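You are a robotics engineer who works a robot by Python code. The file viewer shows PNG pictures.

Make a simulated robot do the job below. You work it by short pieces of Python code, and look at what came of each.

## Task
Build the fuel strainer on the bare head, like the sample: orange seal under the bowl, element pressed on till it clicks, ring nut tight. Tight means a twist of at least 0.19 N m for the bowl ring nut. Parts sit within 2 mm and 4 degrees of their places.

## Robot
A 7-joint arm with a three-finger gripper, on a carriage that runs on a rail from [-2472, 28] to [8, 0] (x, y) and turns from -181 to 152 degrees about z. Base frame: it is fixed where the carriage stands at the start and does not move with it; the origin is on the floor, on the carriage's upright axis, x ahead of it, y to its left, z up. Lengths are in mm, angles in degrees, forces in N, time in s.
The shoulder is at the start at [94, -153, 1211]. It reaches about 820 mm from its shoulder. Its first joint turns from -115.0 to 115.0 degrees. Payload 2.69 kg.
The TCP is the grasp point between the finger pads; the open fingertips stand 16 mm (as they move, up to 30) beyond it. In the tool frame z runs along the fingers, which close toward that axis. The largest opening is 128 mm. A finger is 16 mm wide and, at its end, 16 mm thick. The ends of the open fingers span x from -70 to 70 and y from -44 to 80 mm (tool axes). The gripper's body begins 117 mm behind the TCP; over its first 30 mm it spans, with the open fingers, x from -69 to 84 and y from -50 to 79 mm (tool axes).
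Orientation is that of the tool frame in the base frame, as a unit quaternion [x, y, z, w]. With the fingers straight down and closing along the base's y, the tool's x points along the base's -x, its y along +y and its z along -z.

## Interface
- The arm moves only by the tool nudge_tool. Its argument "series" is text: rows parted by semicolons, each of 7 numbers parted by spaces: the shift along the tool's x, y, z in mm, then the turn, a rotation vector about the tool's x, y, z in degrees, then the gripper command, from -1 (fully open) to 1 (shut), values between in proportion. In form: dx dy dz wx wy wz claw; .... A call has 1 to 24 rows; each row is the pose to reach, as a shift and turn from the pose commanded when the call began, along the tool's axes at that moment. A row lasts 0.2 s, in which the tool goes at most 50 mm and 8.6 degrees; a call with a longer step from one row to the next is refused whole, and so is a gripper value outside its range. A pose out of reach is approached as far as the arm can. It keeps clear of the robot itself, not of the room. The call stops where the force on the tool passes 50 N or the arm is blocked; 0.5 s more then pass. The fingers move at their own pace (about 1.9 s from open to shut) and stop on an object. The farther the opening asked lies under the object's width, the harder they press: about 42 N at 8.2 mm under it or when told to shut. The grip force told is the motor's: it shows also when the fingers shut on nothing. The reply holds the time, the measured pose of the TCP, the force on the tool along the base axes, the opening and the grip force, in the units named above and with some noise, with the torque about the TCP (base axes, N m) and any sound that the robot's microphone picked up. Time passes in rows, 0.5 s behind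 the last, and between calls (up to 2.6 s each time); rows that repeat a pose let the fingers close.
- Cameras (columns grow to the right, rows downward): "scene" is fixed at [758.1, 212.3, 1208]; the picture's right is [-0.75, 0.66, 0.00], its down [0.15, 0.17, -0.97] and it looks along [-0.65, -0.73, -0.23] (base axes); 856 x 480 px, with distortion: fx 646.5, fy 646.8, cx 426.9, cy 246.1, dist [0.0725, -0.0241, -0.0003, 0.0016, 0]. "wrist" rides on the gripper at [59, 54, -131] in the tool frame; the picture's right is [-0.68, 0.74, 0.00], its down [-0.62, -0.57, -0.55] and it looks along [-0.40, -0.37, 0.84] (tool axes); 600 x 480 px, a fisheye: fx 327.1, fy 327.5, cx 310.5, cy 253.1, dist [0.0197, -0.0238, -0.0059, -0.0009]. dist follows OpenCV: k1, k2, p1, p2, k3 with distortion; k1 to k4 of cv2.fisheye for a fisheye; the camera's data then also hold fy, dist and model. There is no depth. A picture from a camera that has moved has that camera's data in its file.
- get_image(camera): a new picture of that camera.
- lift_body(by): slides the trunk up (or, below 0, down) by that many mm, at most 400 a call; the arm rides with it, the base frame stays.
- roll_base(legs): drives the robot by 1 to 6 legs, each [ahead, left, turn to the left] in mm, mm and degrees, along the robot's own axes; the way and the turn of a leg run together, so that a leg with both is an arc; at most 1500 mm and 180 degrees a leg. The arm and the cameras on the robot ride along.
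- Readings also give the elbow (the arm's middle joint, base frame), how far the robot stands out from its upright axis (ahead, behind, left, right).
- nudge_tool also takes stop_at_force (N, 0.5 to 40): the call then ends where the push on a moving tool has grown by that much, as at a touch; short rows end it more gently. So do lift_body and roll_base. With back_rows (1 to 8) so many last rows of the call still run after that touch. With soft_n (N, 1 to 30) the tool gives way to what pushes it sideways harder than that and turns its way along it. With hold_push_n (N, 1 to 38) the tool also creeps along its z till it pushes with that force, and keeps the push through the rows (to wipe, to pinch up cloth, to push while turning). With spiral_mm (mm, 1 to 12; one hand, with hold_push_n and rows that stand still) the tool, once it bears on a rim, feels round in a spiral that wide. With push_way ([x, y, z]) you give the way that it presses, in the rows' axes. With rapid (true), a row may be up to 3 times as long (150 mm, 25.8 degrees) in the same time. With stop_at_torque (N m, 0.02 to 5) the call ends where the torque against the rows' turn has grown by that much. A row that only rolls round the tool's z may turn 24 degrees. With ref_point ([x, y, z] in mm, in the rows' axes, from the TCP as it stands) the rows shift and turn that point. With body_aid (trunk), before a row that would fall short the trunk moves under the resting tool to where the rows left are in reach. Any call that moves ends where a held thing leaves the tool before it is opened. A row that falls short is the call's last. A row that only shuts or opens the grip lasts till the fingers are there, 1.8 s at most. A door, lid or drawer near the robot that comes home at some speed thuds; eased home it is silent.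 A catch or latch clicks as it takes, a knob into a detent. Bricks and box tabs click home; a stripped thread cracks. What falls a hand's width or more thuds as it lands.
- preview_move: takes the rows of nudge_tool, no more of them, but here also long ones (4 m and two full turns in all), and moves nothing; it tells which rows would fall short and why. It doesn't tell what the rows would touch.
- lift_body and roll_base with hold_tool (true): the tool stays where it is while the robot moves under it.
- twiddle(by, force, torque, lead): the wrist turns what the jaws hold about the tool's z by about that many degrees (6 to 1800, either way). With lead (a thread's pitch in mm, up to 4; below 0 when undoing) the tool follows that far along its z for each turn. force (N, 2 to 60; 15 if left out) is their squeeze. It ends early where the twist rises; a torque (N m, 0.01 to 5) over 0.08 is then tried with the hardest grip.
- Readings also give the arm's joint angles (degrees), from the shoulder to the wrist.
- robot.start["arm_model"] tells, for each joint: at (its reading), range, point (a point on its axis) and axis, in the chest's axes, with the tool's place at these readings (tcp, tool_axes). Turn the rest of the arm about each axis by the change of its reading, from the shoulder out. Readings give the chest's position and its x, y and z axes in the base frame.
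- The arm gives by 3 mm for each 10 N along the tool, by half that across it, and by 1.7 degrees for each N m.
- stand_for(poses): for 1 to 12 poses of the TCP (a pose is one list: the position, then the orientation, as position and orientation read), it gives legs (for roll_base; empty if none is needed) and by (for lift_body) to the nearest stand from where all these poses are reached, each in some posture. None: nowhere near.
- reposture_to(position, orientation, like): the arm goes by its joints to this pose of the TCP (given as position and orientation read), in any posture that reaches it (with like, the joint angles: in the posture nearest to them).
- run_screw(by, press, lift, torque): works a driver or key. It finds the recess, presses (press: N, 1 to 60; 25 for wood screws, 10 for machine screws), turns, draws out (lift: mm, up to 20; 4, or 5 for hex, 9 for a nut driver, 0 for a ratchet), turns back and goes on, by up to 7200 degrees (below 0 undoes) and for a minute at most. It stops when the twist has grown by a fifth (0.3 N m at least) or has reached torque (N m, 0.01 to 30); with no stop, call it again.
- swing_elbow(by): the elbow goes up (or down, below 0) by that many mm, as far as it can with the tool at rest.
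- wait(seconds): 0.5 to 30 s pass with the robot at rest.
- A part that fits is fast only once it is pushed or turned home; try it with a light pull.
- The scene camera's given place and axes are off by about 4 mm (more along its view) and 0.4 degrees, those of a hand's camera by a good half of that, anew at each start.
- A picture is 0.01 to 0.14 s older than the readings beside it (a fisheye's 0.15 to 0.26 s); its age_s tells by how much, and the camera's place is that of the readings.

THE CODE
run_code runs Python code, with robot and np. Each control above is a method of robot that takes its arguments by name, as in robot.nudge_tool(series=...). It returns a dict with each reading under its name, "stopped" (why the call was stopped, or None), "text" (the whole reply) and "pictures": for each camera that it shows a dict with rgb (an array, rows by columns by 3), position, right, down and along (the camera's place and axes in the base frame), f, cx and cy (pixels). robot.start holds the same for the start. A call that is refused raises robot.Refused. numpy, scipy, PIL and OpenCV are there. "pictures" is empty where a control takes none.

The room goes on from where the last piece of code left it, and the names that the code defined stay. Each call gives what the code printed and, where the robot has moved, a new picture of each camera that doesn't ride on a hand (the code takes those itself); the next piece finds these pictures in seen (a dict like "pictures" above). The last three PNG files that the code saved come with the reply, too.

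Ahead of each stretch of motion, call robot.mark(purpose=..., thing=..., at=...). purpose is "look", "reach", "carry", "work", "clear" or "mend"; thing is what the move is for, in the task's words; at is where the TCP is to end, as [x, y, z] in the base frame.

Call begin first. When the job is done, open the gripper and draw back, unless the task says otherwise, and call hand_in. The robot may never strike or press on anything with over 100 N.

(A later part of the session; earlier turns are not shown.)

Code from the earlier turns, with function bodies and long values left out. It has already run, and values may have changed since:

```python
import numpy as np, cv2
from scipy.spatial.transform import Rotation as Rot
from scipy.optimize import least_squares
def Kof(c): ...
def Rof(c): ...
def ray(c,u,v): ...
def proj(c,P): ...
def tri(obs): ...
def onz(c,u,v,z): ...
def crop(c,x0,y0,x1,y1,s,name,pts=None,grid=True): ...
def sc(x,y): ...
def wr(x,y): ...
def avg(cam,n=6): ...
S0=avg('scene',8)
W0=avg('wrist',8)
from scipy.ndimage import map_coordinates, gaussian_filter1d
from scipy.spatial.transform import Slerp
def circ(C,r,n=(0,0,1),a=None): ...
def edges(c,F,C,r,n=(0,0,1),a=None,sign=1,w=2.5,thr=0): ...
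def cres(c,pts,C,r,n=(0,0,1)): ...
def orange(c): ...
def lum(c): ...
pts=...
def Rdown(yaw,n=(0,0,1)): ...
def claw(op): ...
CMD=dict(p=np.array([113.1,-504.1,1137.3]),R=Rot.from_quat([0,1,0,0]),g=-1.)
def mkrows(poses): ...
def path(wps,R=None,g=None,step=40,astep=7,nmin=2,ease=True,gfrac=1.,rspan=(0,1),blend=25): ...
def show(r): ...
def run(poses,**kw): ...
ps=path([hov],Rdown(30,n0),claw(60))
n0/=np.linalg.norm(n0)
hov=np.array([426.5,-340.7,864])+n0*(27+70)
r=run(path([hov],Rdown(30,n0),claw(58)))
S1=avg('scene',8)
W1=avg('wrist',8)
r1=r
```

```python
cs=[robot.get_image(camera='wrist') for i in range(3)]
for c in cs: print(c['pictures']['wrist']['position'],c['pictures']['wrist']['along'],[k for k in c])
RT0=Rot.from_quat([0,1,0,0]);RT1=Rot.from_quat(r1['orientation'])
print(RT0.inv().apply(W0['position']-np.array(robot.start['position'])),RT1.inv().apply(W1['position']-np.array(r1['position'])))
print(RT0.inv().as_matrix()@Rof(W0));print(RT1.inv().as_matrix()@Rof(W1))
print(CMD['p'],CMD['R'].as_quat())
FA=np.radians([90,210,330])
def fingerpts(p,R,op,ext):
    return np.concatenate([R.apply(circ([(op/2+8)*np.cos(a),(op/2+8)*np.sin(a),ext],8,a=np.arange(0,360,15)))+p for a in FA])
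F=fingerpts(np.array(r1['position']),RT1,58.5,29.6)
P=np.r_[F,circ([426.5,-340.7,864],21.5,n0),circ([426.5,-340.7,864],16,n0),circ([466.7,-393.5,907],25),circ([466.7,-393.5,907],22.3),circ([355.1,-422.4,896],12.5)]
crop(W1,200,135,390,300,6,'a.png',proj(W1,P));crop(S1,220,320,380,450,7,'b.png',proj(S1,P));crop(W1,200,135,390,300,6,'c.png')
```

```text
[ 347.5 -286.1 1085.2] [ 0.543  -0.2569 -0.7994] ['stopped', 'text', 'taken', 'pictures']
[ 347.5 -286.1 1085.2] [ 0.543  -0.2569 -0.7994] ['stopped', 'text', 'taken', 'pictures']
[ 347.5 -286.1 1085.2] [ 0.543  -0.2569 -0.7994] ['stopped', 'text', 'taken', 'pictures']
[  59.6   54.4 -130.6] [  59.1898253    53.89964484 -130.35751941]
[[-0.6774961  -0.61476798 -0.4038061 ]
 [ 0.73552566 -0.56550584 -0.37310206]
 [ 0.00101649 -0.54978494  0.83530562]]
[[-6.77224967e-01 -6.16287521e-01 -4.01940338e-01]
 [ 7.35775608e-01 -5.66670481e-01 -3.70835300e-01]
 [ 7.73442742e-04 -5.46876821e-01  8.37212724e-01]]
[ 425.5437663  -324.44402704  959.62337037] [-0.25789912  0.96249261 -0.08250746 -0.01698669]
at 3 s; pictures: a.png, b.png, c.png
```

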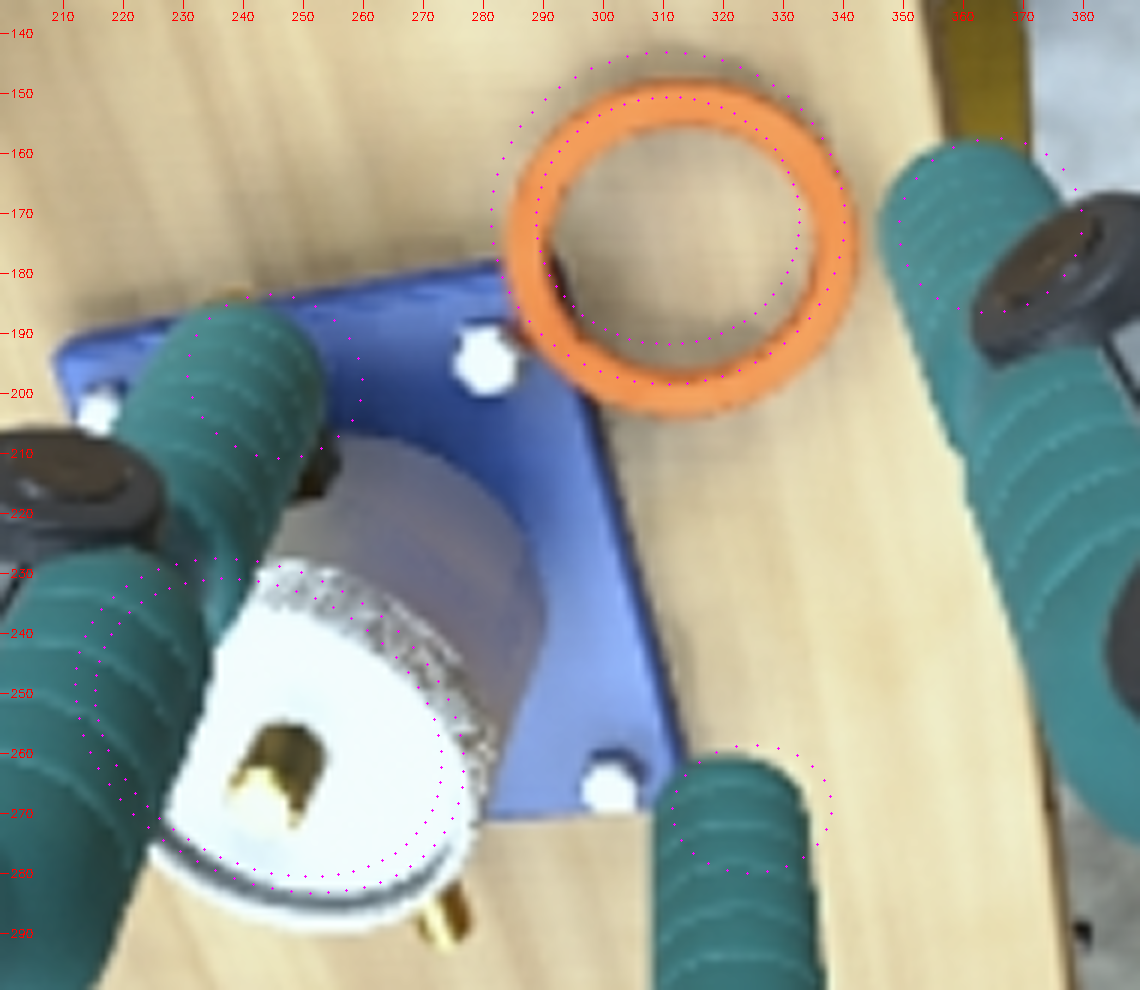

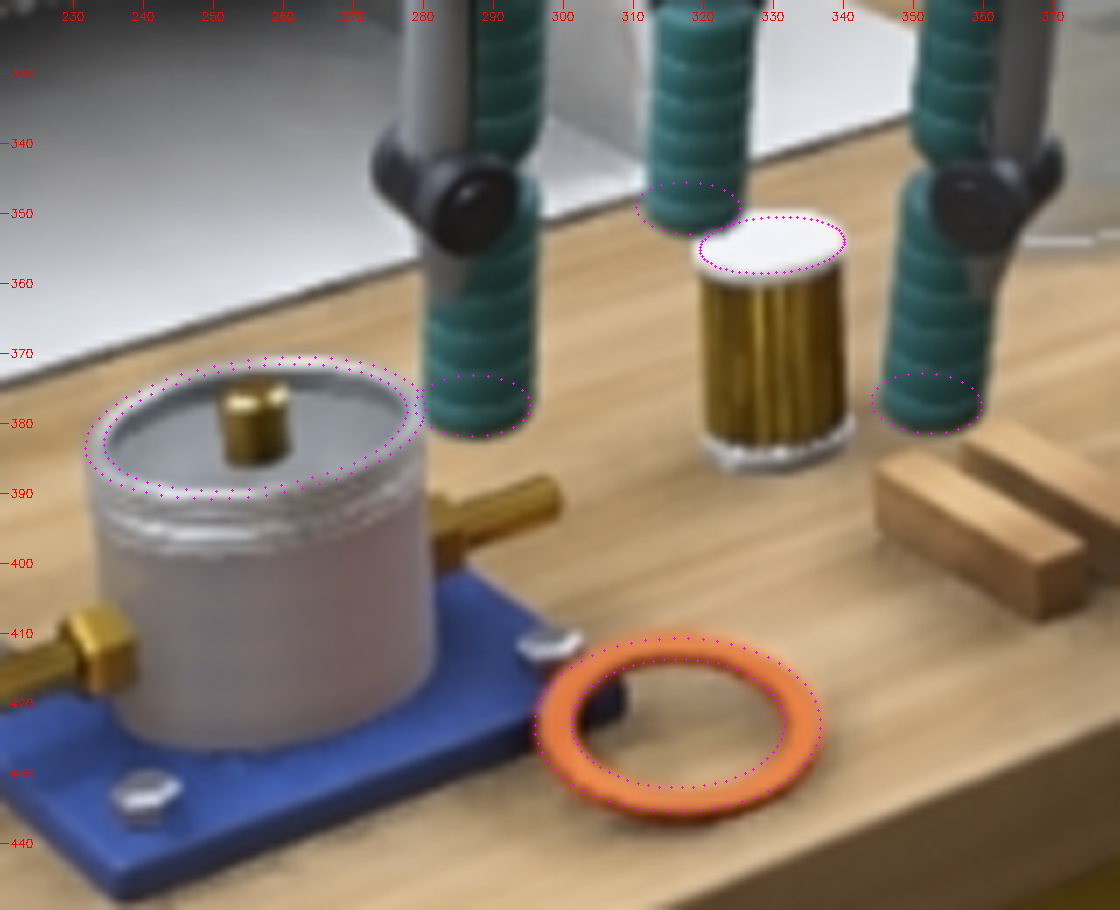

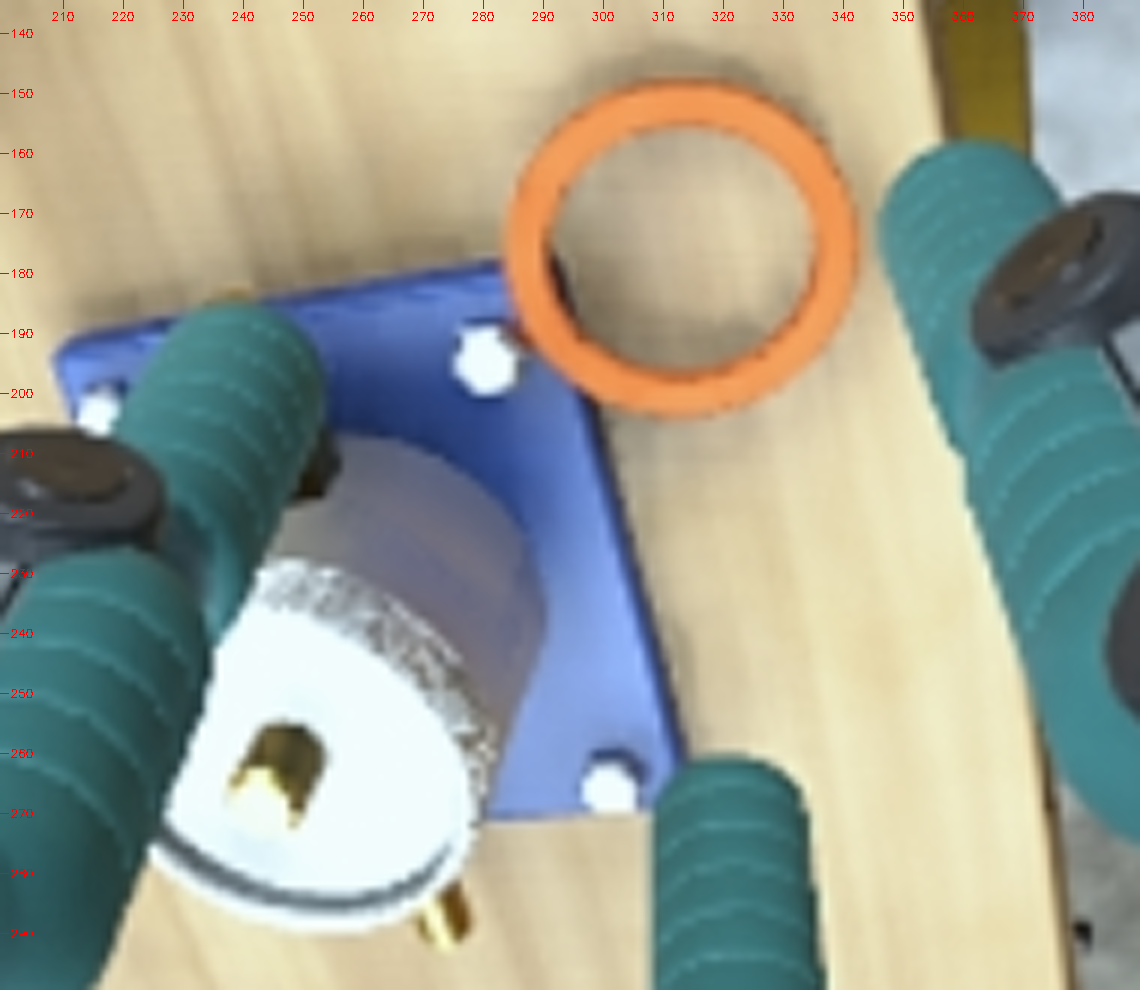

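```python
from scipy.spatial import ConvexHull
CT_p=np.array([59.3,54.2,-130.5]);M=(RT0.inv().as_matrix()@Rof(W0)+RT1.inv().as_matrix()@Rof(W1))/2;CT_R=Rot.from_matrix(M)
def toolof(W):
    R=Rot.from_matrix(Rof(W))*CT_R.inv();return W['position']-R.apply(CT_p),R
def fix(c,x):
    R=Rof(c);d=dict(c);d['position']=c['position']+R@x[:3];R2=R@Rot.from_rotvec(x[3:6],degrees=True).as_matrix()
    d['right'],d['down'],d['along']=R2.T;return d
def nrm(c,pts):
    p=np.array(pts,float).reshape(-1,1,2)
    n=(cv2.fisheye.undistortPoints if c['model']=='fisheye' else cv2.undistortPoints)(p,Kof(c),np.array(c['dist'],float))[:,0]
    d=np.c_[n,np.ones(len(n))];return d/np.linalg.norm(d,axis=1)[:,None]
def sil(c,pts,C,n,ro,h,ri=None,fil=0.3):
    """signed miss (px) of rays against a cylinder/ring that runs from C by h along n"""
    n=np.array(n,float);n=n/np.linalg.norm(n);D=nrm(c,pts)@Rof(c).T;o=c['position']-(np.array(C)+n*h/2)
    t0=-(D@o);L=np.hypot(ro,h/2)+3
    def sd(t):
        X=o+D[:,None]*t[...,None];z=X@n;r=np.sqrt(np.maximum((X*X).sum(2)-z*z,0))
        a=(r-ro if ri is None else np.abs(r-(ro+ri)/2)-(ro-ri)/2)+fil;b=np.abs(z)-abs(h)/2+fil
        return np.hypot(np.maximum(a,0),np.maximum(b,0))+np.minimum(np.maximum(a,b),0)-fil
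    t=t0[:,None]+np.linspace(-L,L,61);st=L/30;i=np.arange(len(D))
    for k in range(3):
        v=sd(t);t=t[i,v.argmin(1)][:,None]+np.linspace(-st,st,15);st/=7
    return sd(t).min(1)*c['f']/t0
def resamp(poly,ds):
    Q=np.r_[poly,poly[:1]];s=np.r_[0,np.cumsum(np.linalg.norm(np.diff(Q,axis=0),axis=1))];u=np.arange(0,s[-1],ds)
    f=lambda u:np.c_[np.interp(u%s[-1],s,Q[:,0]),np.interp(u%s[-1],s,Q[:,1])]
    p=f(u);t=f(u+.7)-f(u-.7);t/=np.linalg.norm(t,axis=1)[:,None];N=np.c_[t[:,1],-t[:,0]]
    return p,N*np.sign(((p-poly.mean(0))*N).sum(1))[:,None]
def outline(c,C,n,r,h,ds=2):
    n=np.array(n,float);n=n/np.linalg.norm(n)
    p=np.concatenate([proj(c,circ(np.array(C)+n*z,r,n)) for z in np.linspace(0,h,3)]);return resamp(p[ConvexHull(p).vertices],ds)
def inline(c,C,n,r,h,ds=2):
    n=np.array(n,float);n=n/np.linalg.norm(n)
    a,b=[proj(c,circ(np.array(C)+n*z,r,n)).astype(np.float32) for z in (0,h)]
    p=np.array([q for q in a if cv2.pointPolygonTest(b,tuple(map(float,q)),False)>=0]+[q for q in b if cv2.pointPolygonTest(a,tuple(map(float,q)),False)>=0],float)
    p,N=resamp(p[ConvexHull(p).vertices],ds);return p,-N
def samp(c,q): 
    f=c['rgb'].astype(np.float32);return cv2.remap(f,q[...,0].astype(np.float32),q[...,1].astype(np.float32),cv2.INTER_CUBIC)
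def snap(c,p,N,w,inside=None,outside=None,thr=6,d=2.2):
    s=np.arange(-w,w+.01,.1);q=p[:,None]+N[:,None]*s[None,:,None];v=samp(c,q)
    g=np.linalg.norm(gaussian_filter1d(v,4,axis=1,order=1,mode='nearest'),axis=2)*10
    ok=np.ones(g.shape,bool)
    if inside: ok&=inside(samp(c,q-N[:,None]*d))
    if outside: ok&=outside(samp(c,q+N[:,None]*d))
    pk=np.zeros(g.shape,bool);pk[:,1:-1]=(g[:,1:-1]>=g[:,2:])&(g[:,1:-1]>=g[:,:-2]);pk[:,:6]=False;pk[:,-6:]=False
    g=g*(ok&pk);k=g.argmax(1);i=np.arange(len(p));return q[i,k][g[i,k]>thr]
teal=lambda v:(v[...,1]>1.35*v[...,0])&(np.abs(v[...,2]-v[...,1])<.22*v[...,1])
notteal=lambda v:(~teal(v))&(v.max(-1)>105)
org=lambda v:(v[...,0]>1.38*v[...,1])&(v[...,0]>1.8*v[...,2])
notorg=lambda v:~org(v)
def extof(op,e): return e-70+np.sqrt(70**2-((op-44)/2)**2)
def fing(W,op,k,e,dr=0):
    p,R=toolof(W);r=op/2+8+dr;return p+R.apply([r*np.cos(FA[k]),r*np.sin(FA[k]),extof(op,e)]),R.apply([0,0,-1])
def fingedges(c,W,op,k,e,w):
    C,n=fing(W,op,k,e);p,N=outline(c,C,n,8,20,1.5);ax=(proj(c,C+n*20)-proj(c,C))[0];ax/=np.linalg.norm(ax)
    m=N@ax<.05;return snap(c,p[m],N[m],w,teal,notteal)
xs=np.zeros(6);xw=np.array([1.8,-.3,0,0,0,0.])
VIEWS=[(S0,W0,127.8),(S1,W1,58.3)]
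FE=[]
for i,(S,W,op) in enumerate(VIEWS):
    for k in range(3):
        FE.append((i,'s',k,fingedges(fix(S,xs),W,op,k,30,3)));FE.append((i,'w',k,fingedges(fix(W,xw),W,op,k,30,4.5)))
print([(a,b,c,len(d)) for a,b,c,d in FE])
Cs=np.array([426.5,-340.7,864]);Cw=onz(fix(W1,xw),313,175.8,864)
def sealedges(c,C,n,w=3,ro=21.5,ri=16,h=-2.5,out=notorg): return np.r_[snap(c,*outline(c,C,n,ro,h),w,org,out,d=1.5),snap(c,*inline(c,C,n,ri,h),w,org,out,d=1.5)]
ES=sealedges(S1,Cs,n0);EW=sealedges(fix(W1,xw),Cw,n0)
crop(W1,200,135,390,300,6,'a.png',np.concatenate([EW]+[d for a,b,c,d in FE if a==1 and b=='w']));crop(S1,220,320,380,450,7,'b.png',np.concatenate([ES]+[d for a,b,c,d in FE if a==1 and b=='s']))
crop(W1,130,35,310,155,7,'c.png')
```

```text
[(0, 's', 0, 5), (0, 'w', 0, 59), (0, 's', 1, 5), (0, 'w', 1, 55), (0, 's', 2, 14), (0, 'w', 2, 54), (1, 's', 0, 34), (1, 'w', 0, 43), (1, 's', 1, 35), (1, 'w', 1, 54), (1, 's', 2, 32), (1, 'w', 2, 39)]
at 3 s; pictures: a.png, b.png, c.png
```

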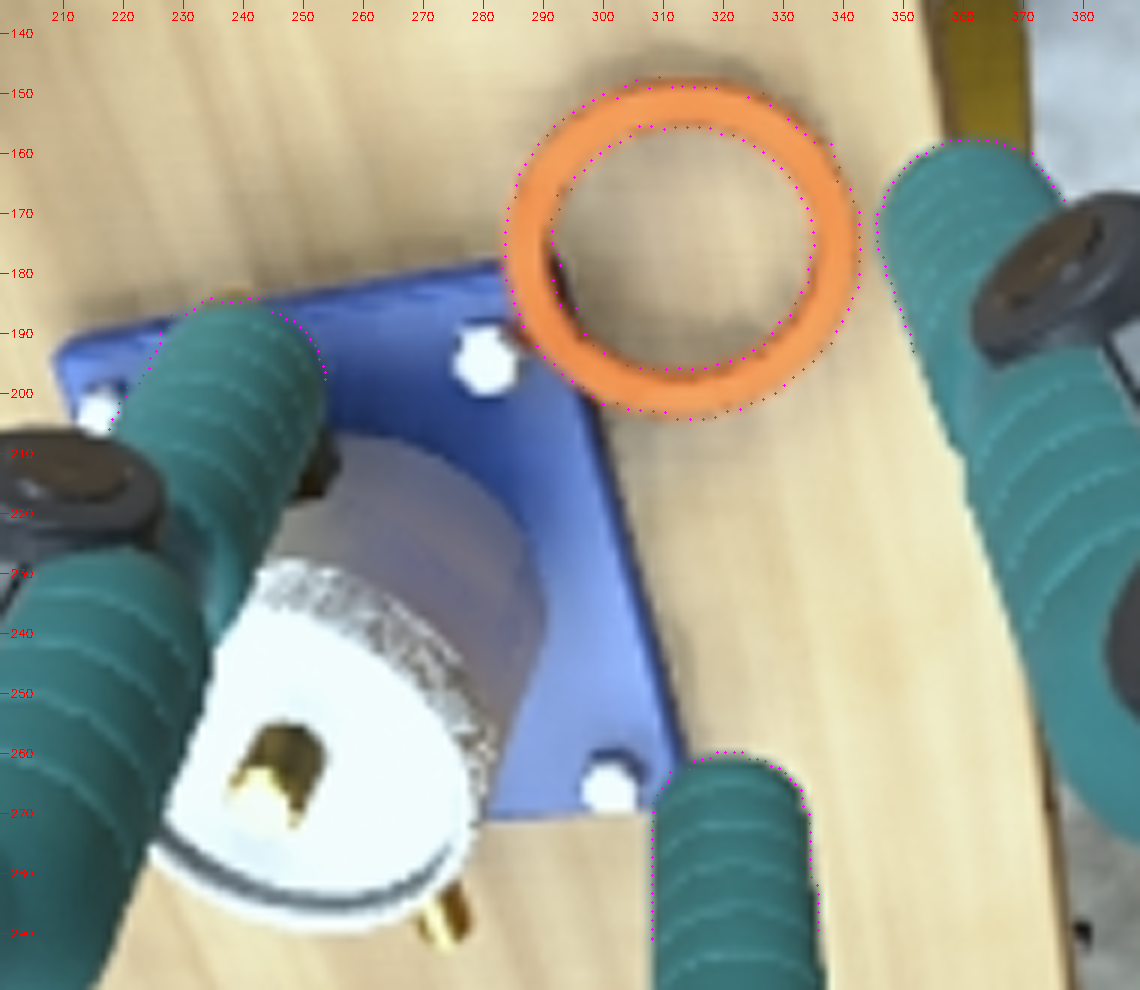

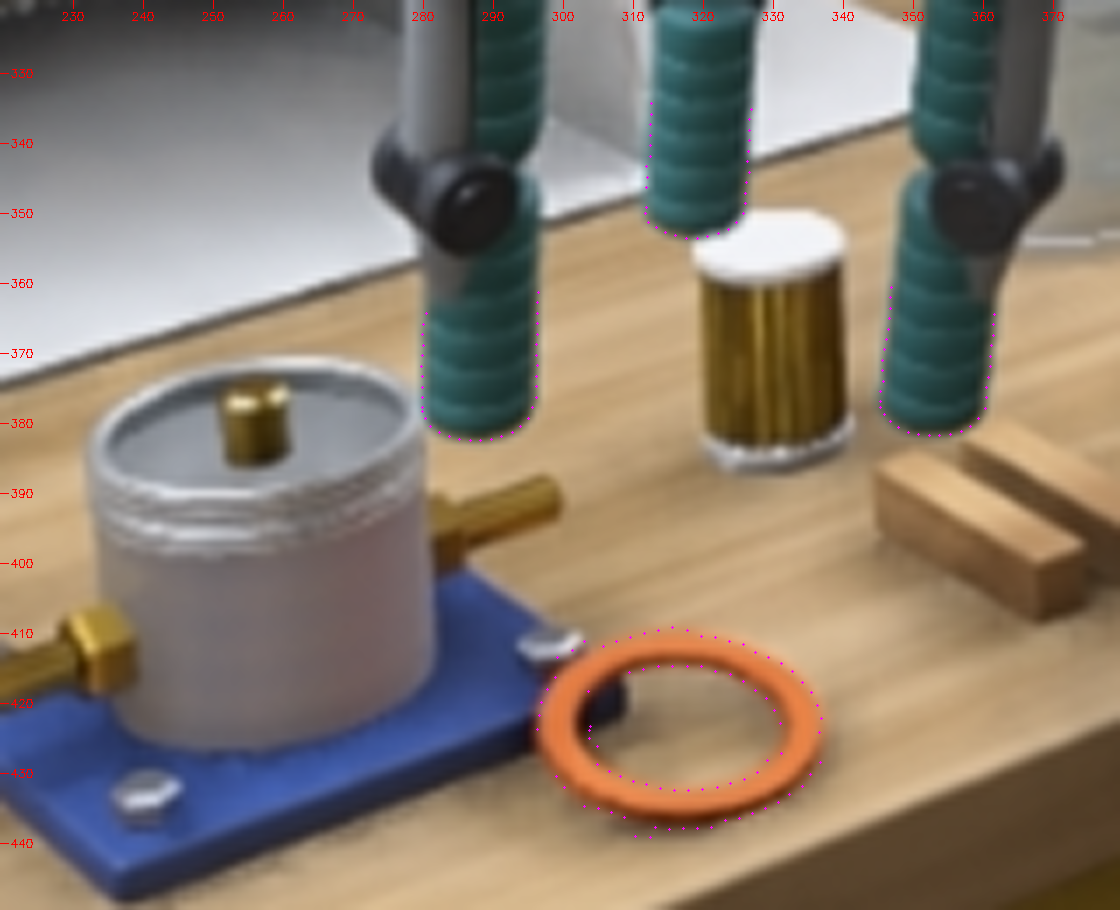

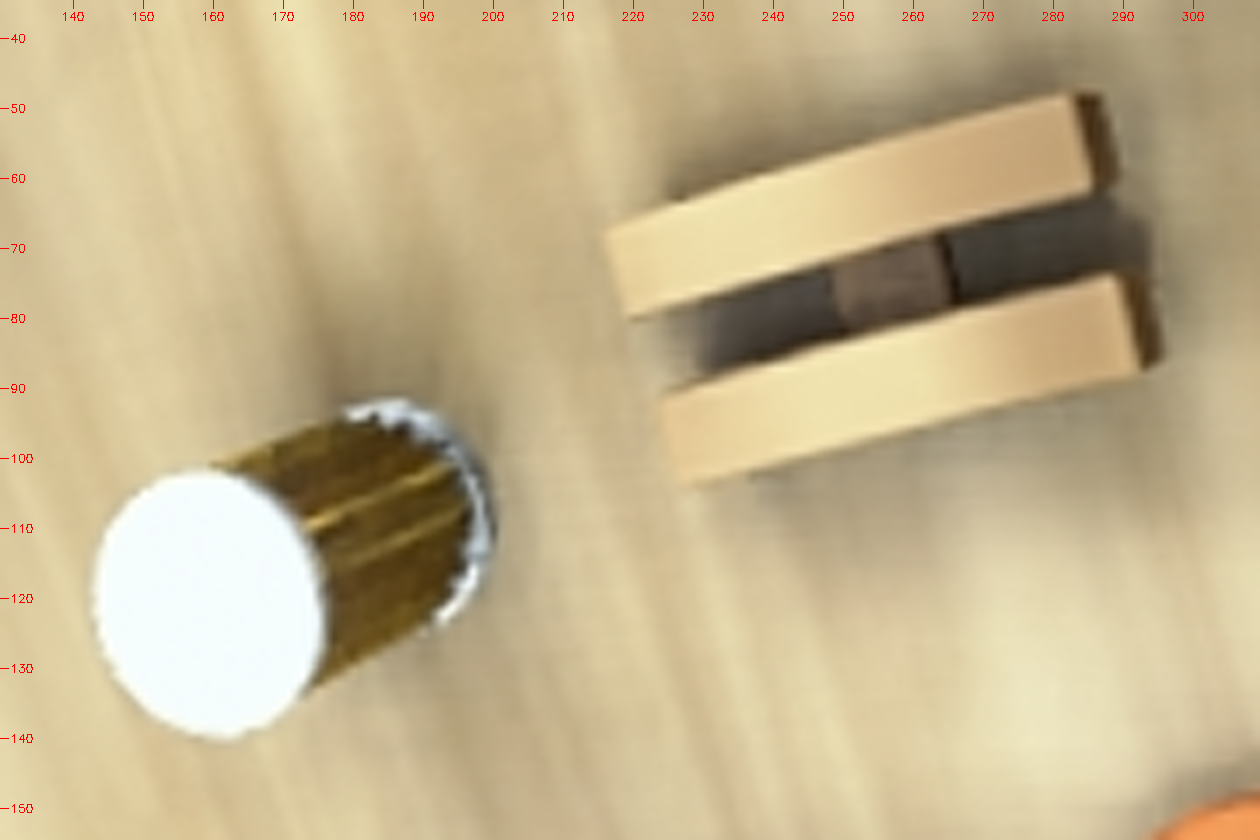

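```python
def px(x0,y0,s,X,Y): return ((X+.5)/s-.5+x0,(Y+.5)/s-.5+y0)
def topedges(c,C,r,n,sgn,w=2.0):
    p,N=resamp(proj(c,circ(C,r,n)),1.5);N=N*sgn
    s=np.arange(-w,w+.01,.1);q=p[:,None]+N[:,None]*s[None,:,None];v=samp(c,q)
    f=v@np.array([1.,-.3,-.7]);g=-gaussian_filter1d(f,4,axis=1,order=1,mode='nearest')*10
    k=g.argmax(1);i=np.arange(len(p));return q[i,k][(k>5)&(k<len(s)-6)&(g[i,k]>6)]
SE=[('s',1,topedges(S1,Cs,21.5,n0,1),topedges(S1,Cs,16,n0,-1)),('w',1,topedges(fix(W1,xw),Cw,21.5,n0,1),topedges(fix(W1,xw),Cw,16,n0,-1))]
white=lambda v:v.min(-1)>190
def capedges(c,u,v,z=896):
    C=onz(c,u,v,z);return snap(c,*outline(c,C,(0,0,1),13,-1.5,1.5),2.5,white,None,d=1.8)
EC=[('s',0,capedges(S0,329.4,354.3)),('w',0,capedges(W0,470.8,228.2)),('w',1,capedges(W1,159.4,121))]
b1=lambda X,Y:('w',1,px(130,35,7,X,Y)); b2=lambda X,Y:('s',0,px(305,295,8,X,Y)); a2=lambda X,Y:('s',0,px(195,340,8,X,Y)); a1=lambda X,Y:('w',1,px(200,135,6,X,Y))
f1=lambda X,Y:('w',1,px(0,0,2,X,Y)); f0=lambda X,Y:('w',0,px(0,0,2,X,Y)); fs=lambda X,Y:('s',0,px(0,280,3.5,X,Y)); z0=lambda X,Y:('w',0,px(390,90,5,X,Y))
PT=[[b1(1071,91),b2(660,786)],[b1(1094,190),b2(608,803)],[b1(1116,271),b2(559,821)],[b1(1141,371),b2(505,840)],[b1(680,487),b2(317,733)],
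    [fs(1727,337),f0(934,150)],[fs(1283,182),f0(697,398),f1(113,53)],[fs(147,517),f0(940,690),f1(407,711)],[fs(1096,219),f0(755,486),f1(137,211)],
    [a2(829,574),a1(485,361)],[a2(369,744),a1(610,788)],[z0(487,811),a1(98,413)]]
P0=np.array([tri([((S0 if t=='s' else VIEWS[i][1]),*uv) for t,i,uv in o])[0] for o in PT]);print(P0)
def unpack(x): return dict(xs=x[:6],xw=x[6:12],e=x[12],dr=x[13],rf=x[14:16],fil=x[16],C=x[17:20],n=np.r_[x[20:22],1],rm=x[22],hw=x[23:25],E=x[25:28],re=x[28:30],e0=x[30],P=x[31:].reshape(-1,3))
def res(x,parts=False):
    u=unpack(x);cam=lambda t,i:fix(S0,u['xs']) if t=='s' else fix(VIEWS[i][1],u['xw']);R=[]
    R.append(np.r_[u['xs']/[3,3,5,.3,.3,.3],u['xw']/[1.7,1.7,2.5,.2,.2,.2],(u['e']-30)/.5,u['dr']/.3,(u['fil']-1.5)/.7,(u['e0']-30)/.7])
    for i,t,k,d in FE:
        C,n=fing(VIEWS[i][1],VIEWS[i][2],k,u['e0'] if i==0 else u['e'],u['dr']);R.append(sil(cam(t,i),d,C,n,u['rf'][int(t=='w')],35,fil=u['fil'])/.6)
    for t,i,o,n_ in SE:
        hw=u['hw'][int(t=='w')];R.append(np.r_[cres(cam(t,i),o,u['C'],u['rm']+hw,u['n']),cres(cam(t,i),n_,u['C'],u['rm']-hw,u['n'])]/1.2)
    for t,i,d in EC: R.append(sil(cam(t,i),d,u['E'],(0,0,1),u['re'][int(t=='w')],-1.5)/.9)
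    for o,P in zip(PT,u['P']): R.append(np.concatenate([proj(cam(t,i),P)[0]-uv for t,i,uv in o])/.6)
    return R if parts else np.concatenate(R)
x0=np.r_[xs,xw,30,0,8,8,1.5,Cw,0,.17,18.8,2.7,2.7,355,-422,896,13,13,30,P0.ravel()]
so=least_squares(res,x0,loss='soft_l1',diff_step=None,x_scale='jac');U=unpack(so.x)
np.set_printoptions(precision=3,suppress=True,linewidth=150)
sd=unpack(np.sqrt(np.diag(np.linalg.inv(so.jac.T@so.jac))))
for k in U: print(k,U[k],'+-',sd[k] if k!='P' else '')
print([round(float(np.sqrt((r**2).mean())),2) for r in res(so.x,True)])
print(toolof(W1)[0],toolof(W0)[0])
```

```text
[[ 335.  -336.9  870.1]
 [ 344.7 -336.8  870.7]
 [ 353.  -336.9  870.6]
 [ 362.7 -336.8  871. ]
 [ 362.4 -384.5  870.5]
 [ 187.6 -303.9  857.6]
 [ 221.  -534.9  860.7]
 [ 642.9 -539.2  861.3]
 [ 305.3 -547.2  861.7]
 [ 436.3 -363.9  872.4]
 [ 502.3 -363.8  872.7]
 [ 434.2 -418.4  873.3]]
xs [ 2.291 -3.723 -5.872 -0.135 -0.118  0.291] +- [1.558 1.556 1.541 0.101 0.103 0.099]
xw [ 1.034  0.014  0.683 -0.121  0.397  0.194] +- [0.331 0.509 0.618 0.075 0.106 0.042]
e 30.078826298581212 +- 0.436160943049973
dr 0.5040685473462427 +- 0.08623639545525946
rf [7.755 7.842] +- [0.081 0.031]
fil 2.9200039085185723 +- 0.7683914357654076
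C [ 430.167 -336.223  867.992] +- [0.147 0.214 0.662]
n [-0.015  0.215  1.   ] +- [0.013 0.013 1.   ]
rm 18.541620571964266 +- 0.0757659216600586
hw [3.043 2.801] +- [0.155 0.064]
E [ 358.975 -420.749  899.469] +- [0.179 0.475 0.672]
re [14.386 13.092] +- [0.519 0.099]
e0 29.52432535970949 +- 0.4542264478479888
P [[ 337.286 -334.375  872.484]
 [ 346.897 -334.426  873.031]
 [ 354.893 -334.38   872.899]
 [ 364.577 -334.265  873.313]
 [ 364.461 -381.417  872.965]
 [ 190.555 -301.474  859.49 ]
 [ 223.838 -531.553  862.197]
 [ 644.71  -535.578  863.645]
 [ 308.17  -543.732  862.669]
 [ 437.754 -361.651  874.346]
 [ 503.779 -361.848  874.272]
 [ 435.728 -415.104  875.525]] +- 
[1.06, 1.75, 0.59, 0.84, 0.63, 0.24, 0.83, 0.26, 0.69, 0.33, 0.54, 0.3, 0.88, 0.23, 0.19, 0.43, 0.66, 0.27, 0.61, 0.72, 0.22, 0.27, 0.33, 0.45, 1.67, 1.51, 1.76, 0.25, 0.01, 0.12]
[ 427.234 -324.671  960.143] [ 112.946 -504.076 1137.54 ]
at 3 s; pictures: none, as the robot has not moved
```

```python
xs,xw=U['xs'],U['xw']
def sync(W=None):
    W=W or robot.get_image(camera='wrist')['pictures']['wrist'];p,R=toolof(W)
    print('actual',p,'vs cmd',p-CMD['p'],(R*CMD['R'].inv()).as_rotvec(degrees=True));CMD.update(p=p,R=R)
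sync(W1)
nt=np.array([-.005,.125,1]);nt/=np.linalg.norm(nt);Rg=Rdown(42,nt)
Cseal=U['C'].copy()
pg=Cseal+nt*(30-3.8)
robot.mark(purpose='reach',thing='orange seal',at=pg.round(1).tolist())
r=run(path([pg+nt*14],Rg,claw(53),step=25))
S2=avg('scene',8);W2=avg('wrist',8);r2=r;sync(W2)
p,R=toolof(W2)
P=np.r_[fingerpts(p,R,r['opening']+1,30),circ(Cseal,21.4,U['n']),circ(Cseal,15.7,U['n'])]
crop(W2,200,135,390,300,6,'a.png',proj(fix(W2,xw),P));crop(S2,220,330,380,460,7,'b.png',proj(fix(S2,xs),P));crop(W2,0,0,600,480,2,'c.png')
```

```text
actual [ 427.234 -324.671  960.143] vs cmd [ 1.69  -0.227  0.52 ] [0.109 0.004 0.029]
{'stopped': None, 'time': 4.2, 'position': [429.5, -331.8, 906.3], 'orientation': [-0.357, 0.932, -0.061, -0.021], 'ft_force': [-0.1, 0.0, 0.0], 'ft_torque': [-0.02, 0.0, 0.0], 'opening': 54.1, 'gripper_force': 0.0, 'joint angles': [33.3, 8.1, 46.1, 121.5, -38.7, 10.5, -50.5], "joints allow a turn about the tool's z of": [280.0, -120.0], 'robot x, y, heading': [3.9, -0.4, -0.1], 'chest position': [-0.7, -0.8, 1230.2]}
actual [ 428.281 -329.623  906.591] vs cmd [-1.687  1.614 -1.29 ] [-0.087  0.083 -0.05 ]
at 4 s; pictures: scene, a.png, b.png, c.png
```

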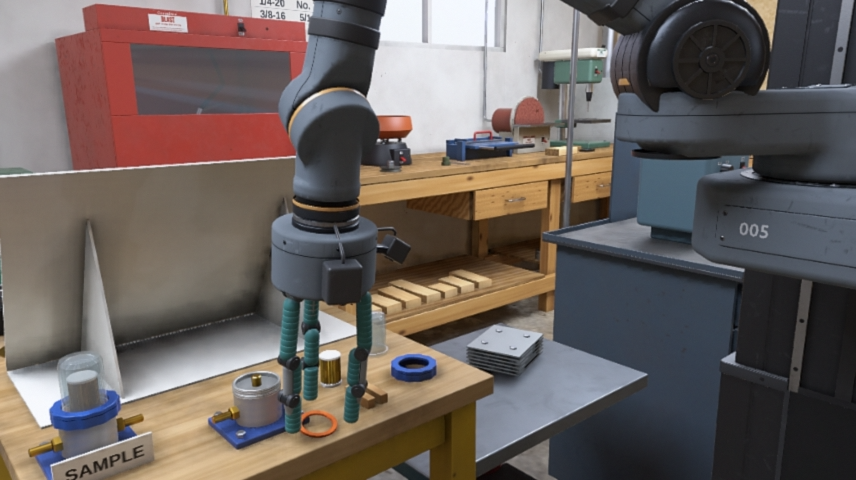

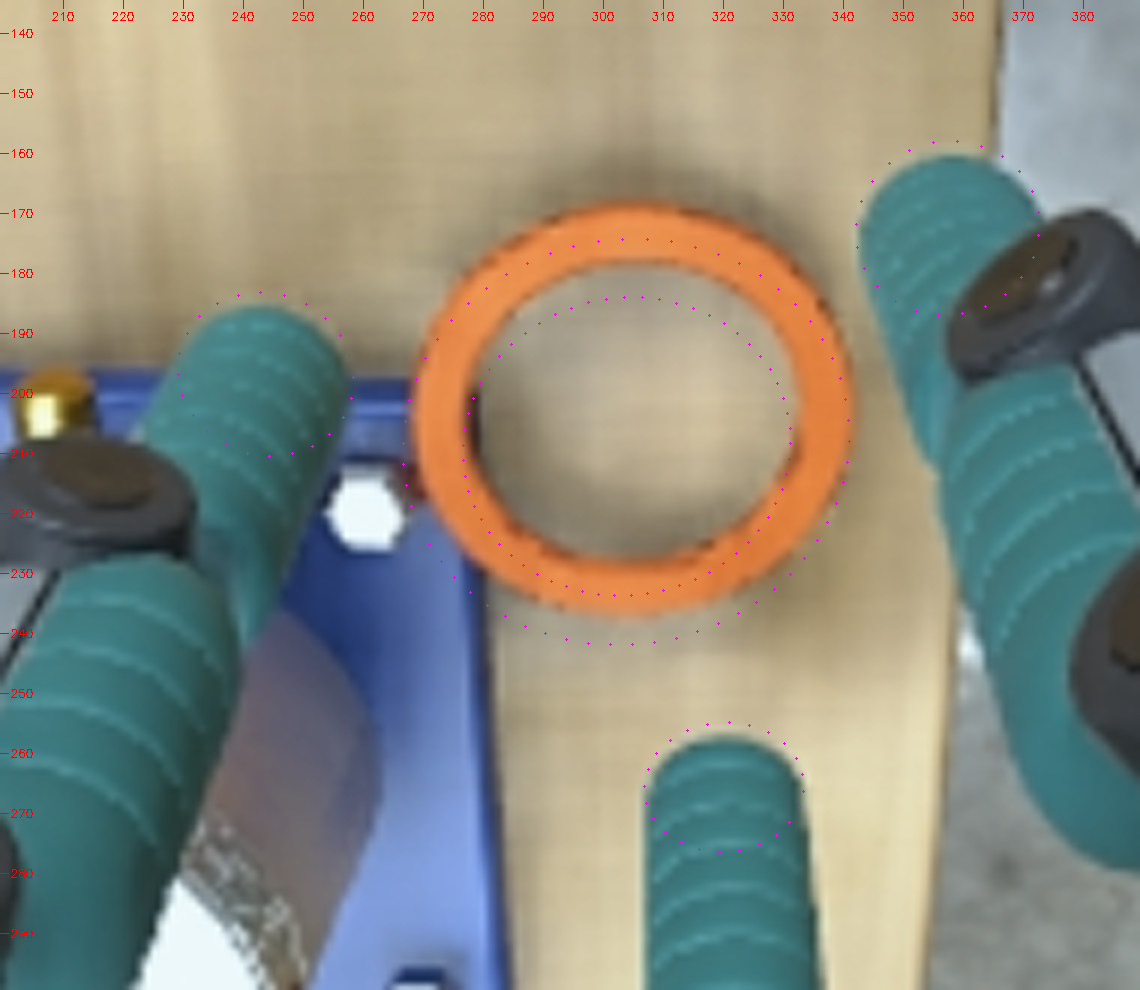

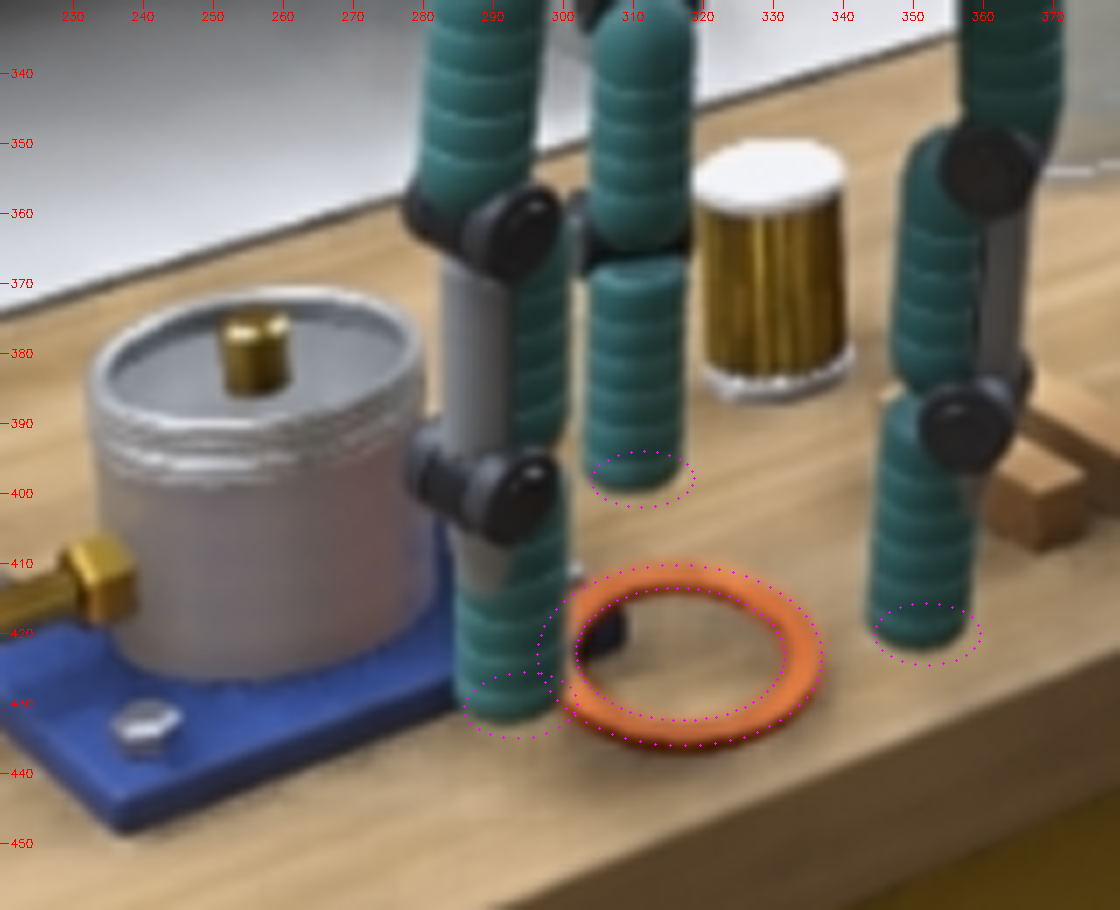

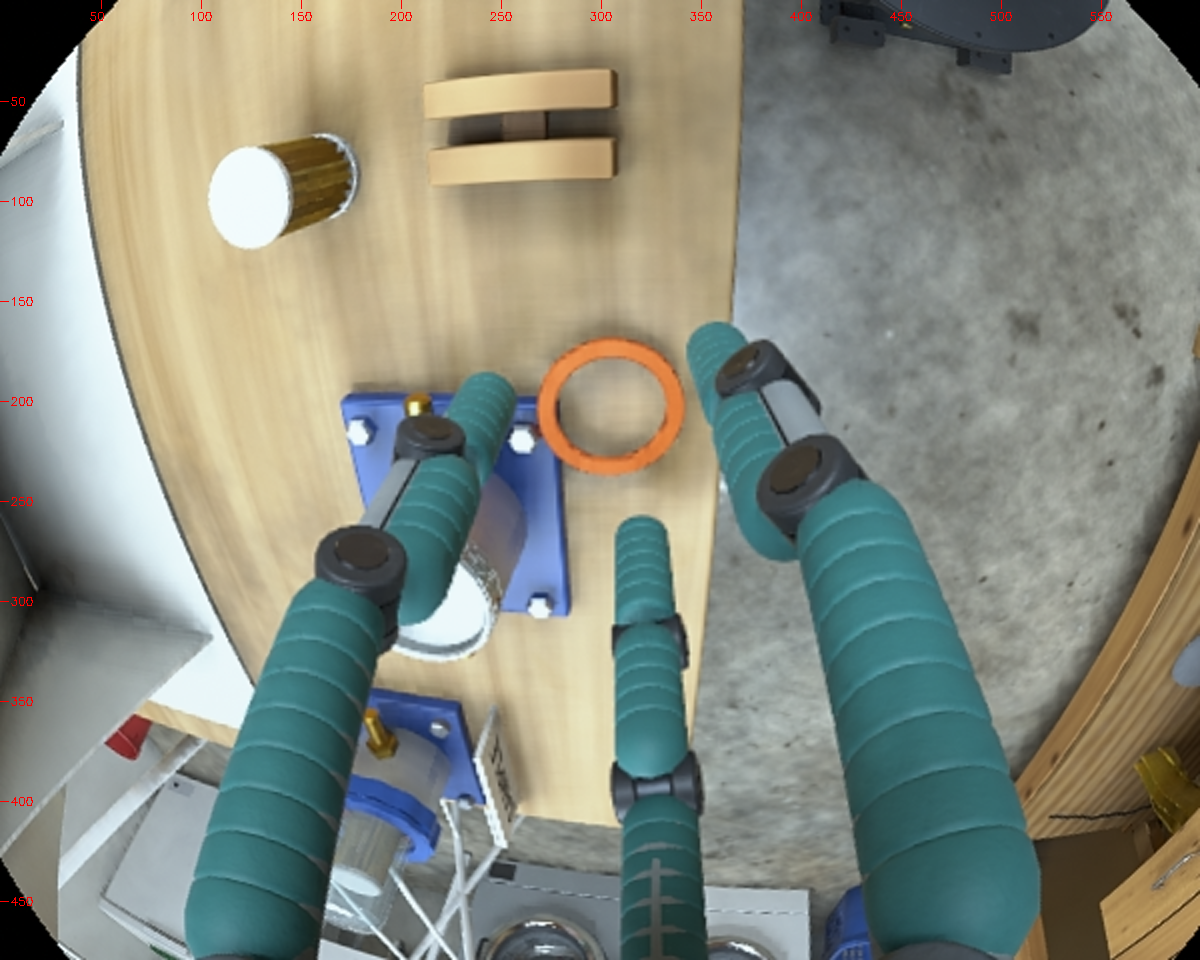

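```python
for i in range(4):
    c=robot.get_image(camera='wrist');W=c['pictures']['wrist'];print(c['taken'],toolof(W)[0],W['age_s'])
W2a=W2;S2=avg('scene',8);W2=avg('wrist',8)
p,R=toolof(W2);print(p,R.as_quat(),Rg.as_quat())
P=np.r_[fingerpts(p,R,r['opening']+1,30),circ(Cseal,21.4,U['n']),circ(Cseal,15.7,U['n'])]
crop(W2,200,135,390,300,6,'a.png',proj(fix(W2,xw),P));crop(S2,220,330,380,460,7,'b.png',proj(fix(S2,xs),P))
```

```text
[ 428.281 -329.623  906.591] 0.246
 [ 428.281 -329.623  906.591] 0.246
 [ 428.281 -329.623  906.591] 0.246
 [ 428.281 -329.623  906.591] 0.246
[ 428.281 -329.623  906.591] [-0.357  0.932 -0.059 -0.021] [-0.358  0.932 -0.059 -0.02 ]
at 4 s; pictures: a.png, b.png
```

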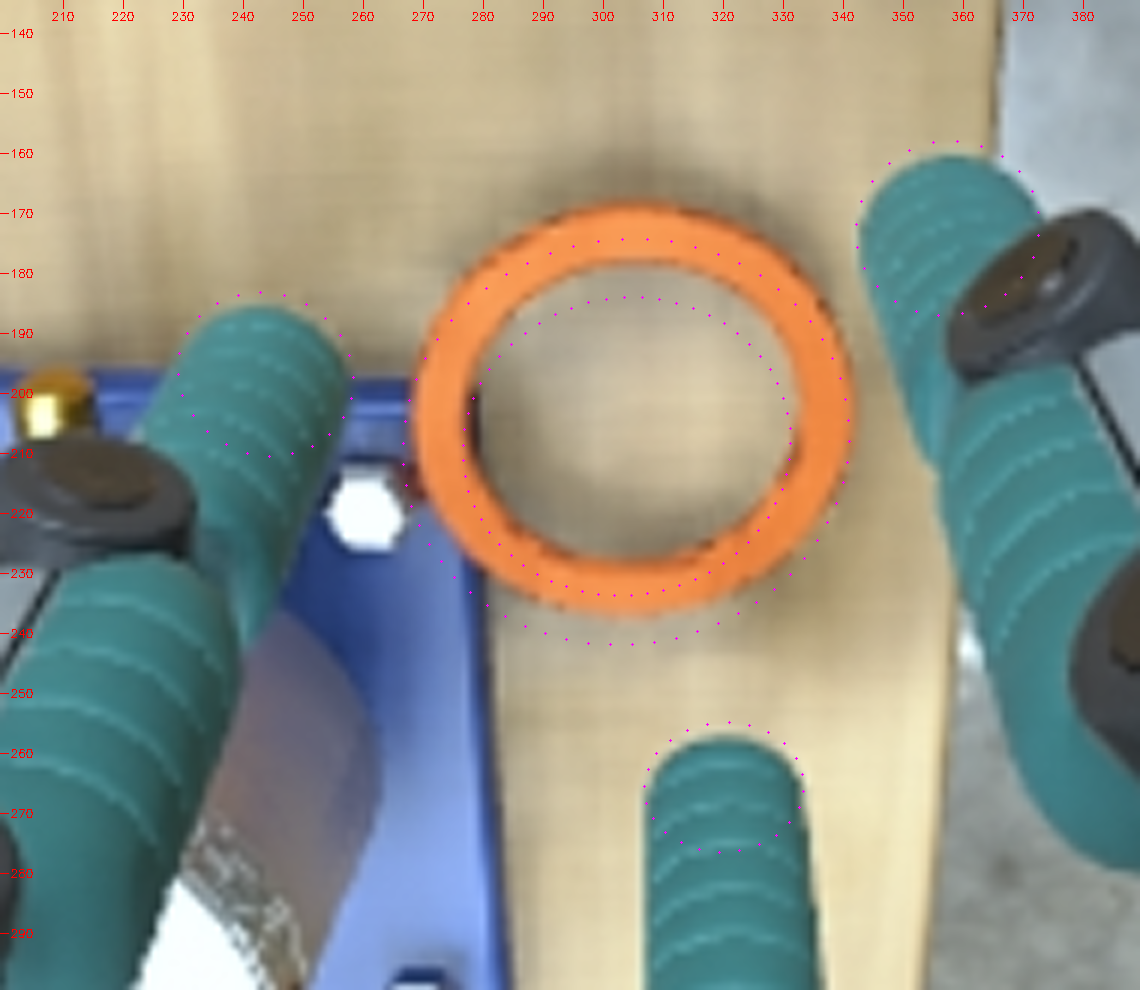

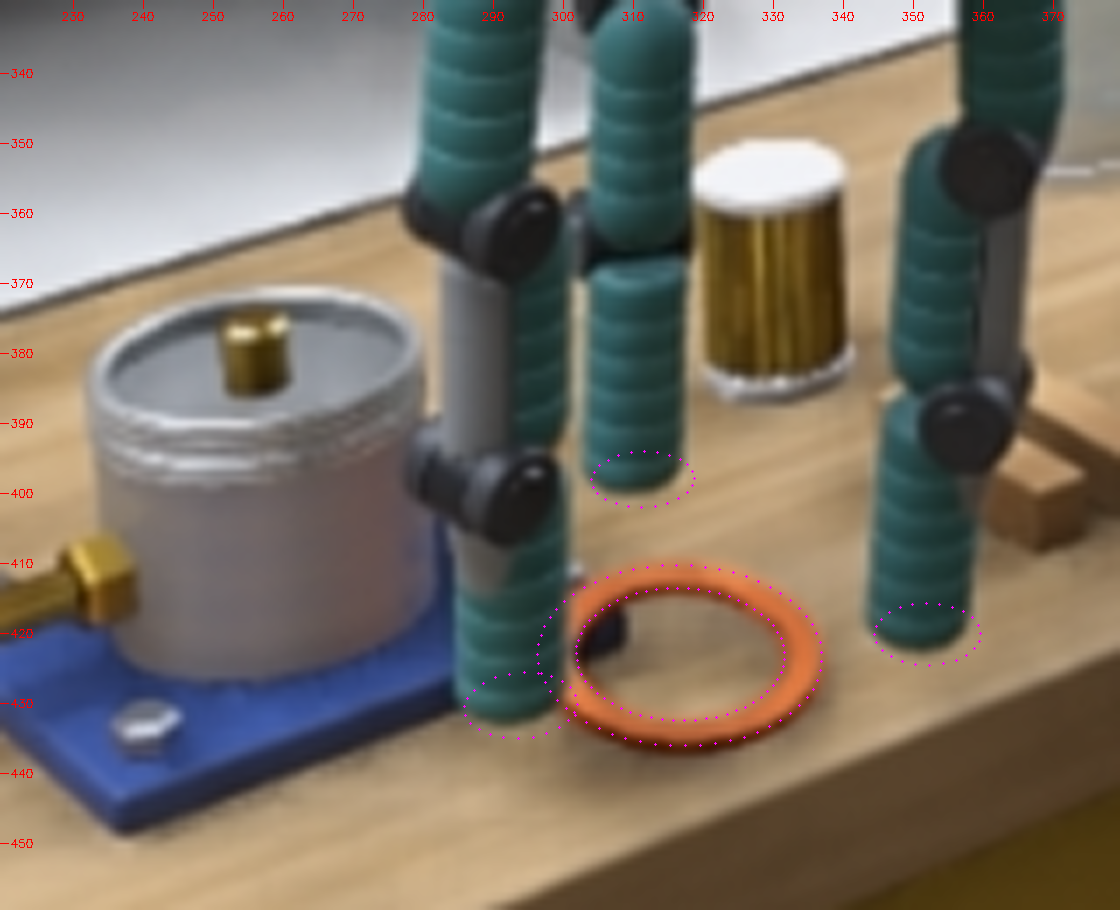

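```python
r=robot.wait(seconds=0.5);show(r)
S2=avg('scene',8);W2=avg('wrist',8)
p,R=toolof(W2);print(p,R.as_quat(),Rg.as_quat())
P=np.r_[fingerpts(p,R,r['opening']+1,30),circ(Cseal,21.4,U['n']),circ(Cseal,15.7,U['n'])]
crop(W2,200,135,390,300,6,'a.png',proj(fix(W2,xw),P));crop(S2,220,330,380,460,7,'b.png',proj(fix(S2,xs),P))
```

```text
{'stopped': None, 'time': 4.7, 'position': [428.8, -330.0, 906.3], 'orientation': [-0.356, 0.932, -0.061, -0.021], 'ft_force': [-0.4, -0.4, 0.1], 'mean force': [0.29, -0.01, -0.09], 'ft_torque': [-0.02, -0.01, 0.01], 'opening': 54.1, 'gripper_force': 0.0, 'joint angles': [33.4, 8.1, 46.0, 121.5, -38.5, 10.6, -50.6], 'robot x, y, heading': [3.9, -0.4, -0.1], 'chest position': [-0.6, -0.8, 1230.2]}
[ 428.437 -330.086  907.148] [-0.357  0.932 -0.06  -0.021] [-0.358  0.932 -0.059 -0.02 ]
at 5 s; pictures: scene, a.png, b.png
```

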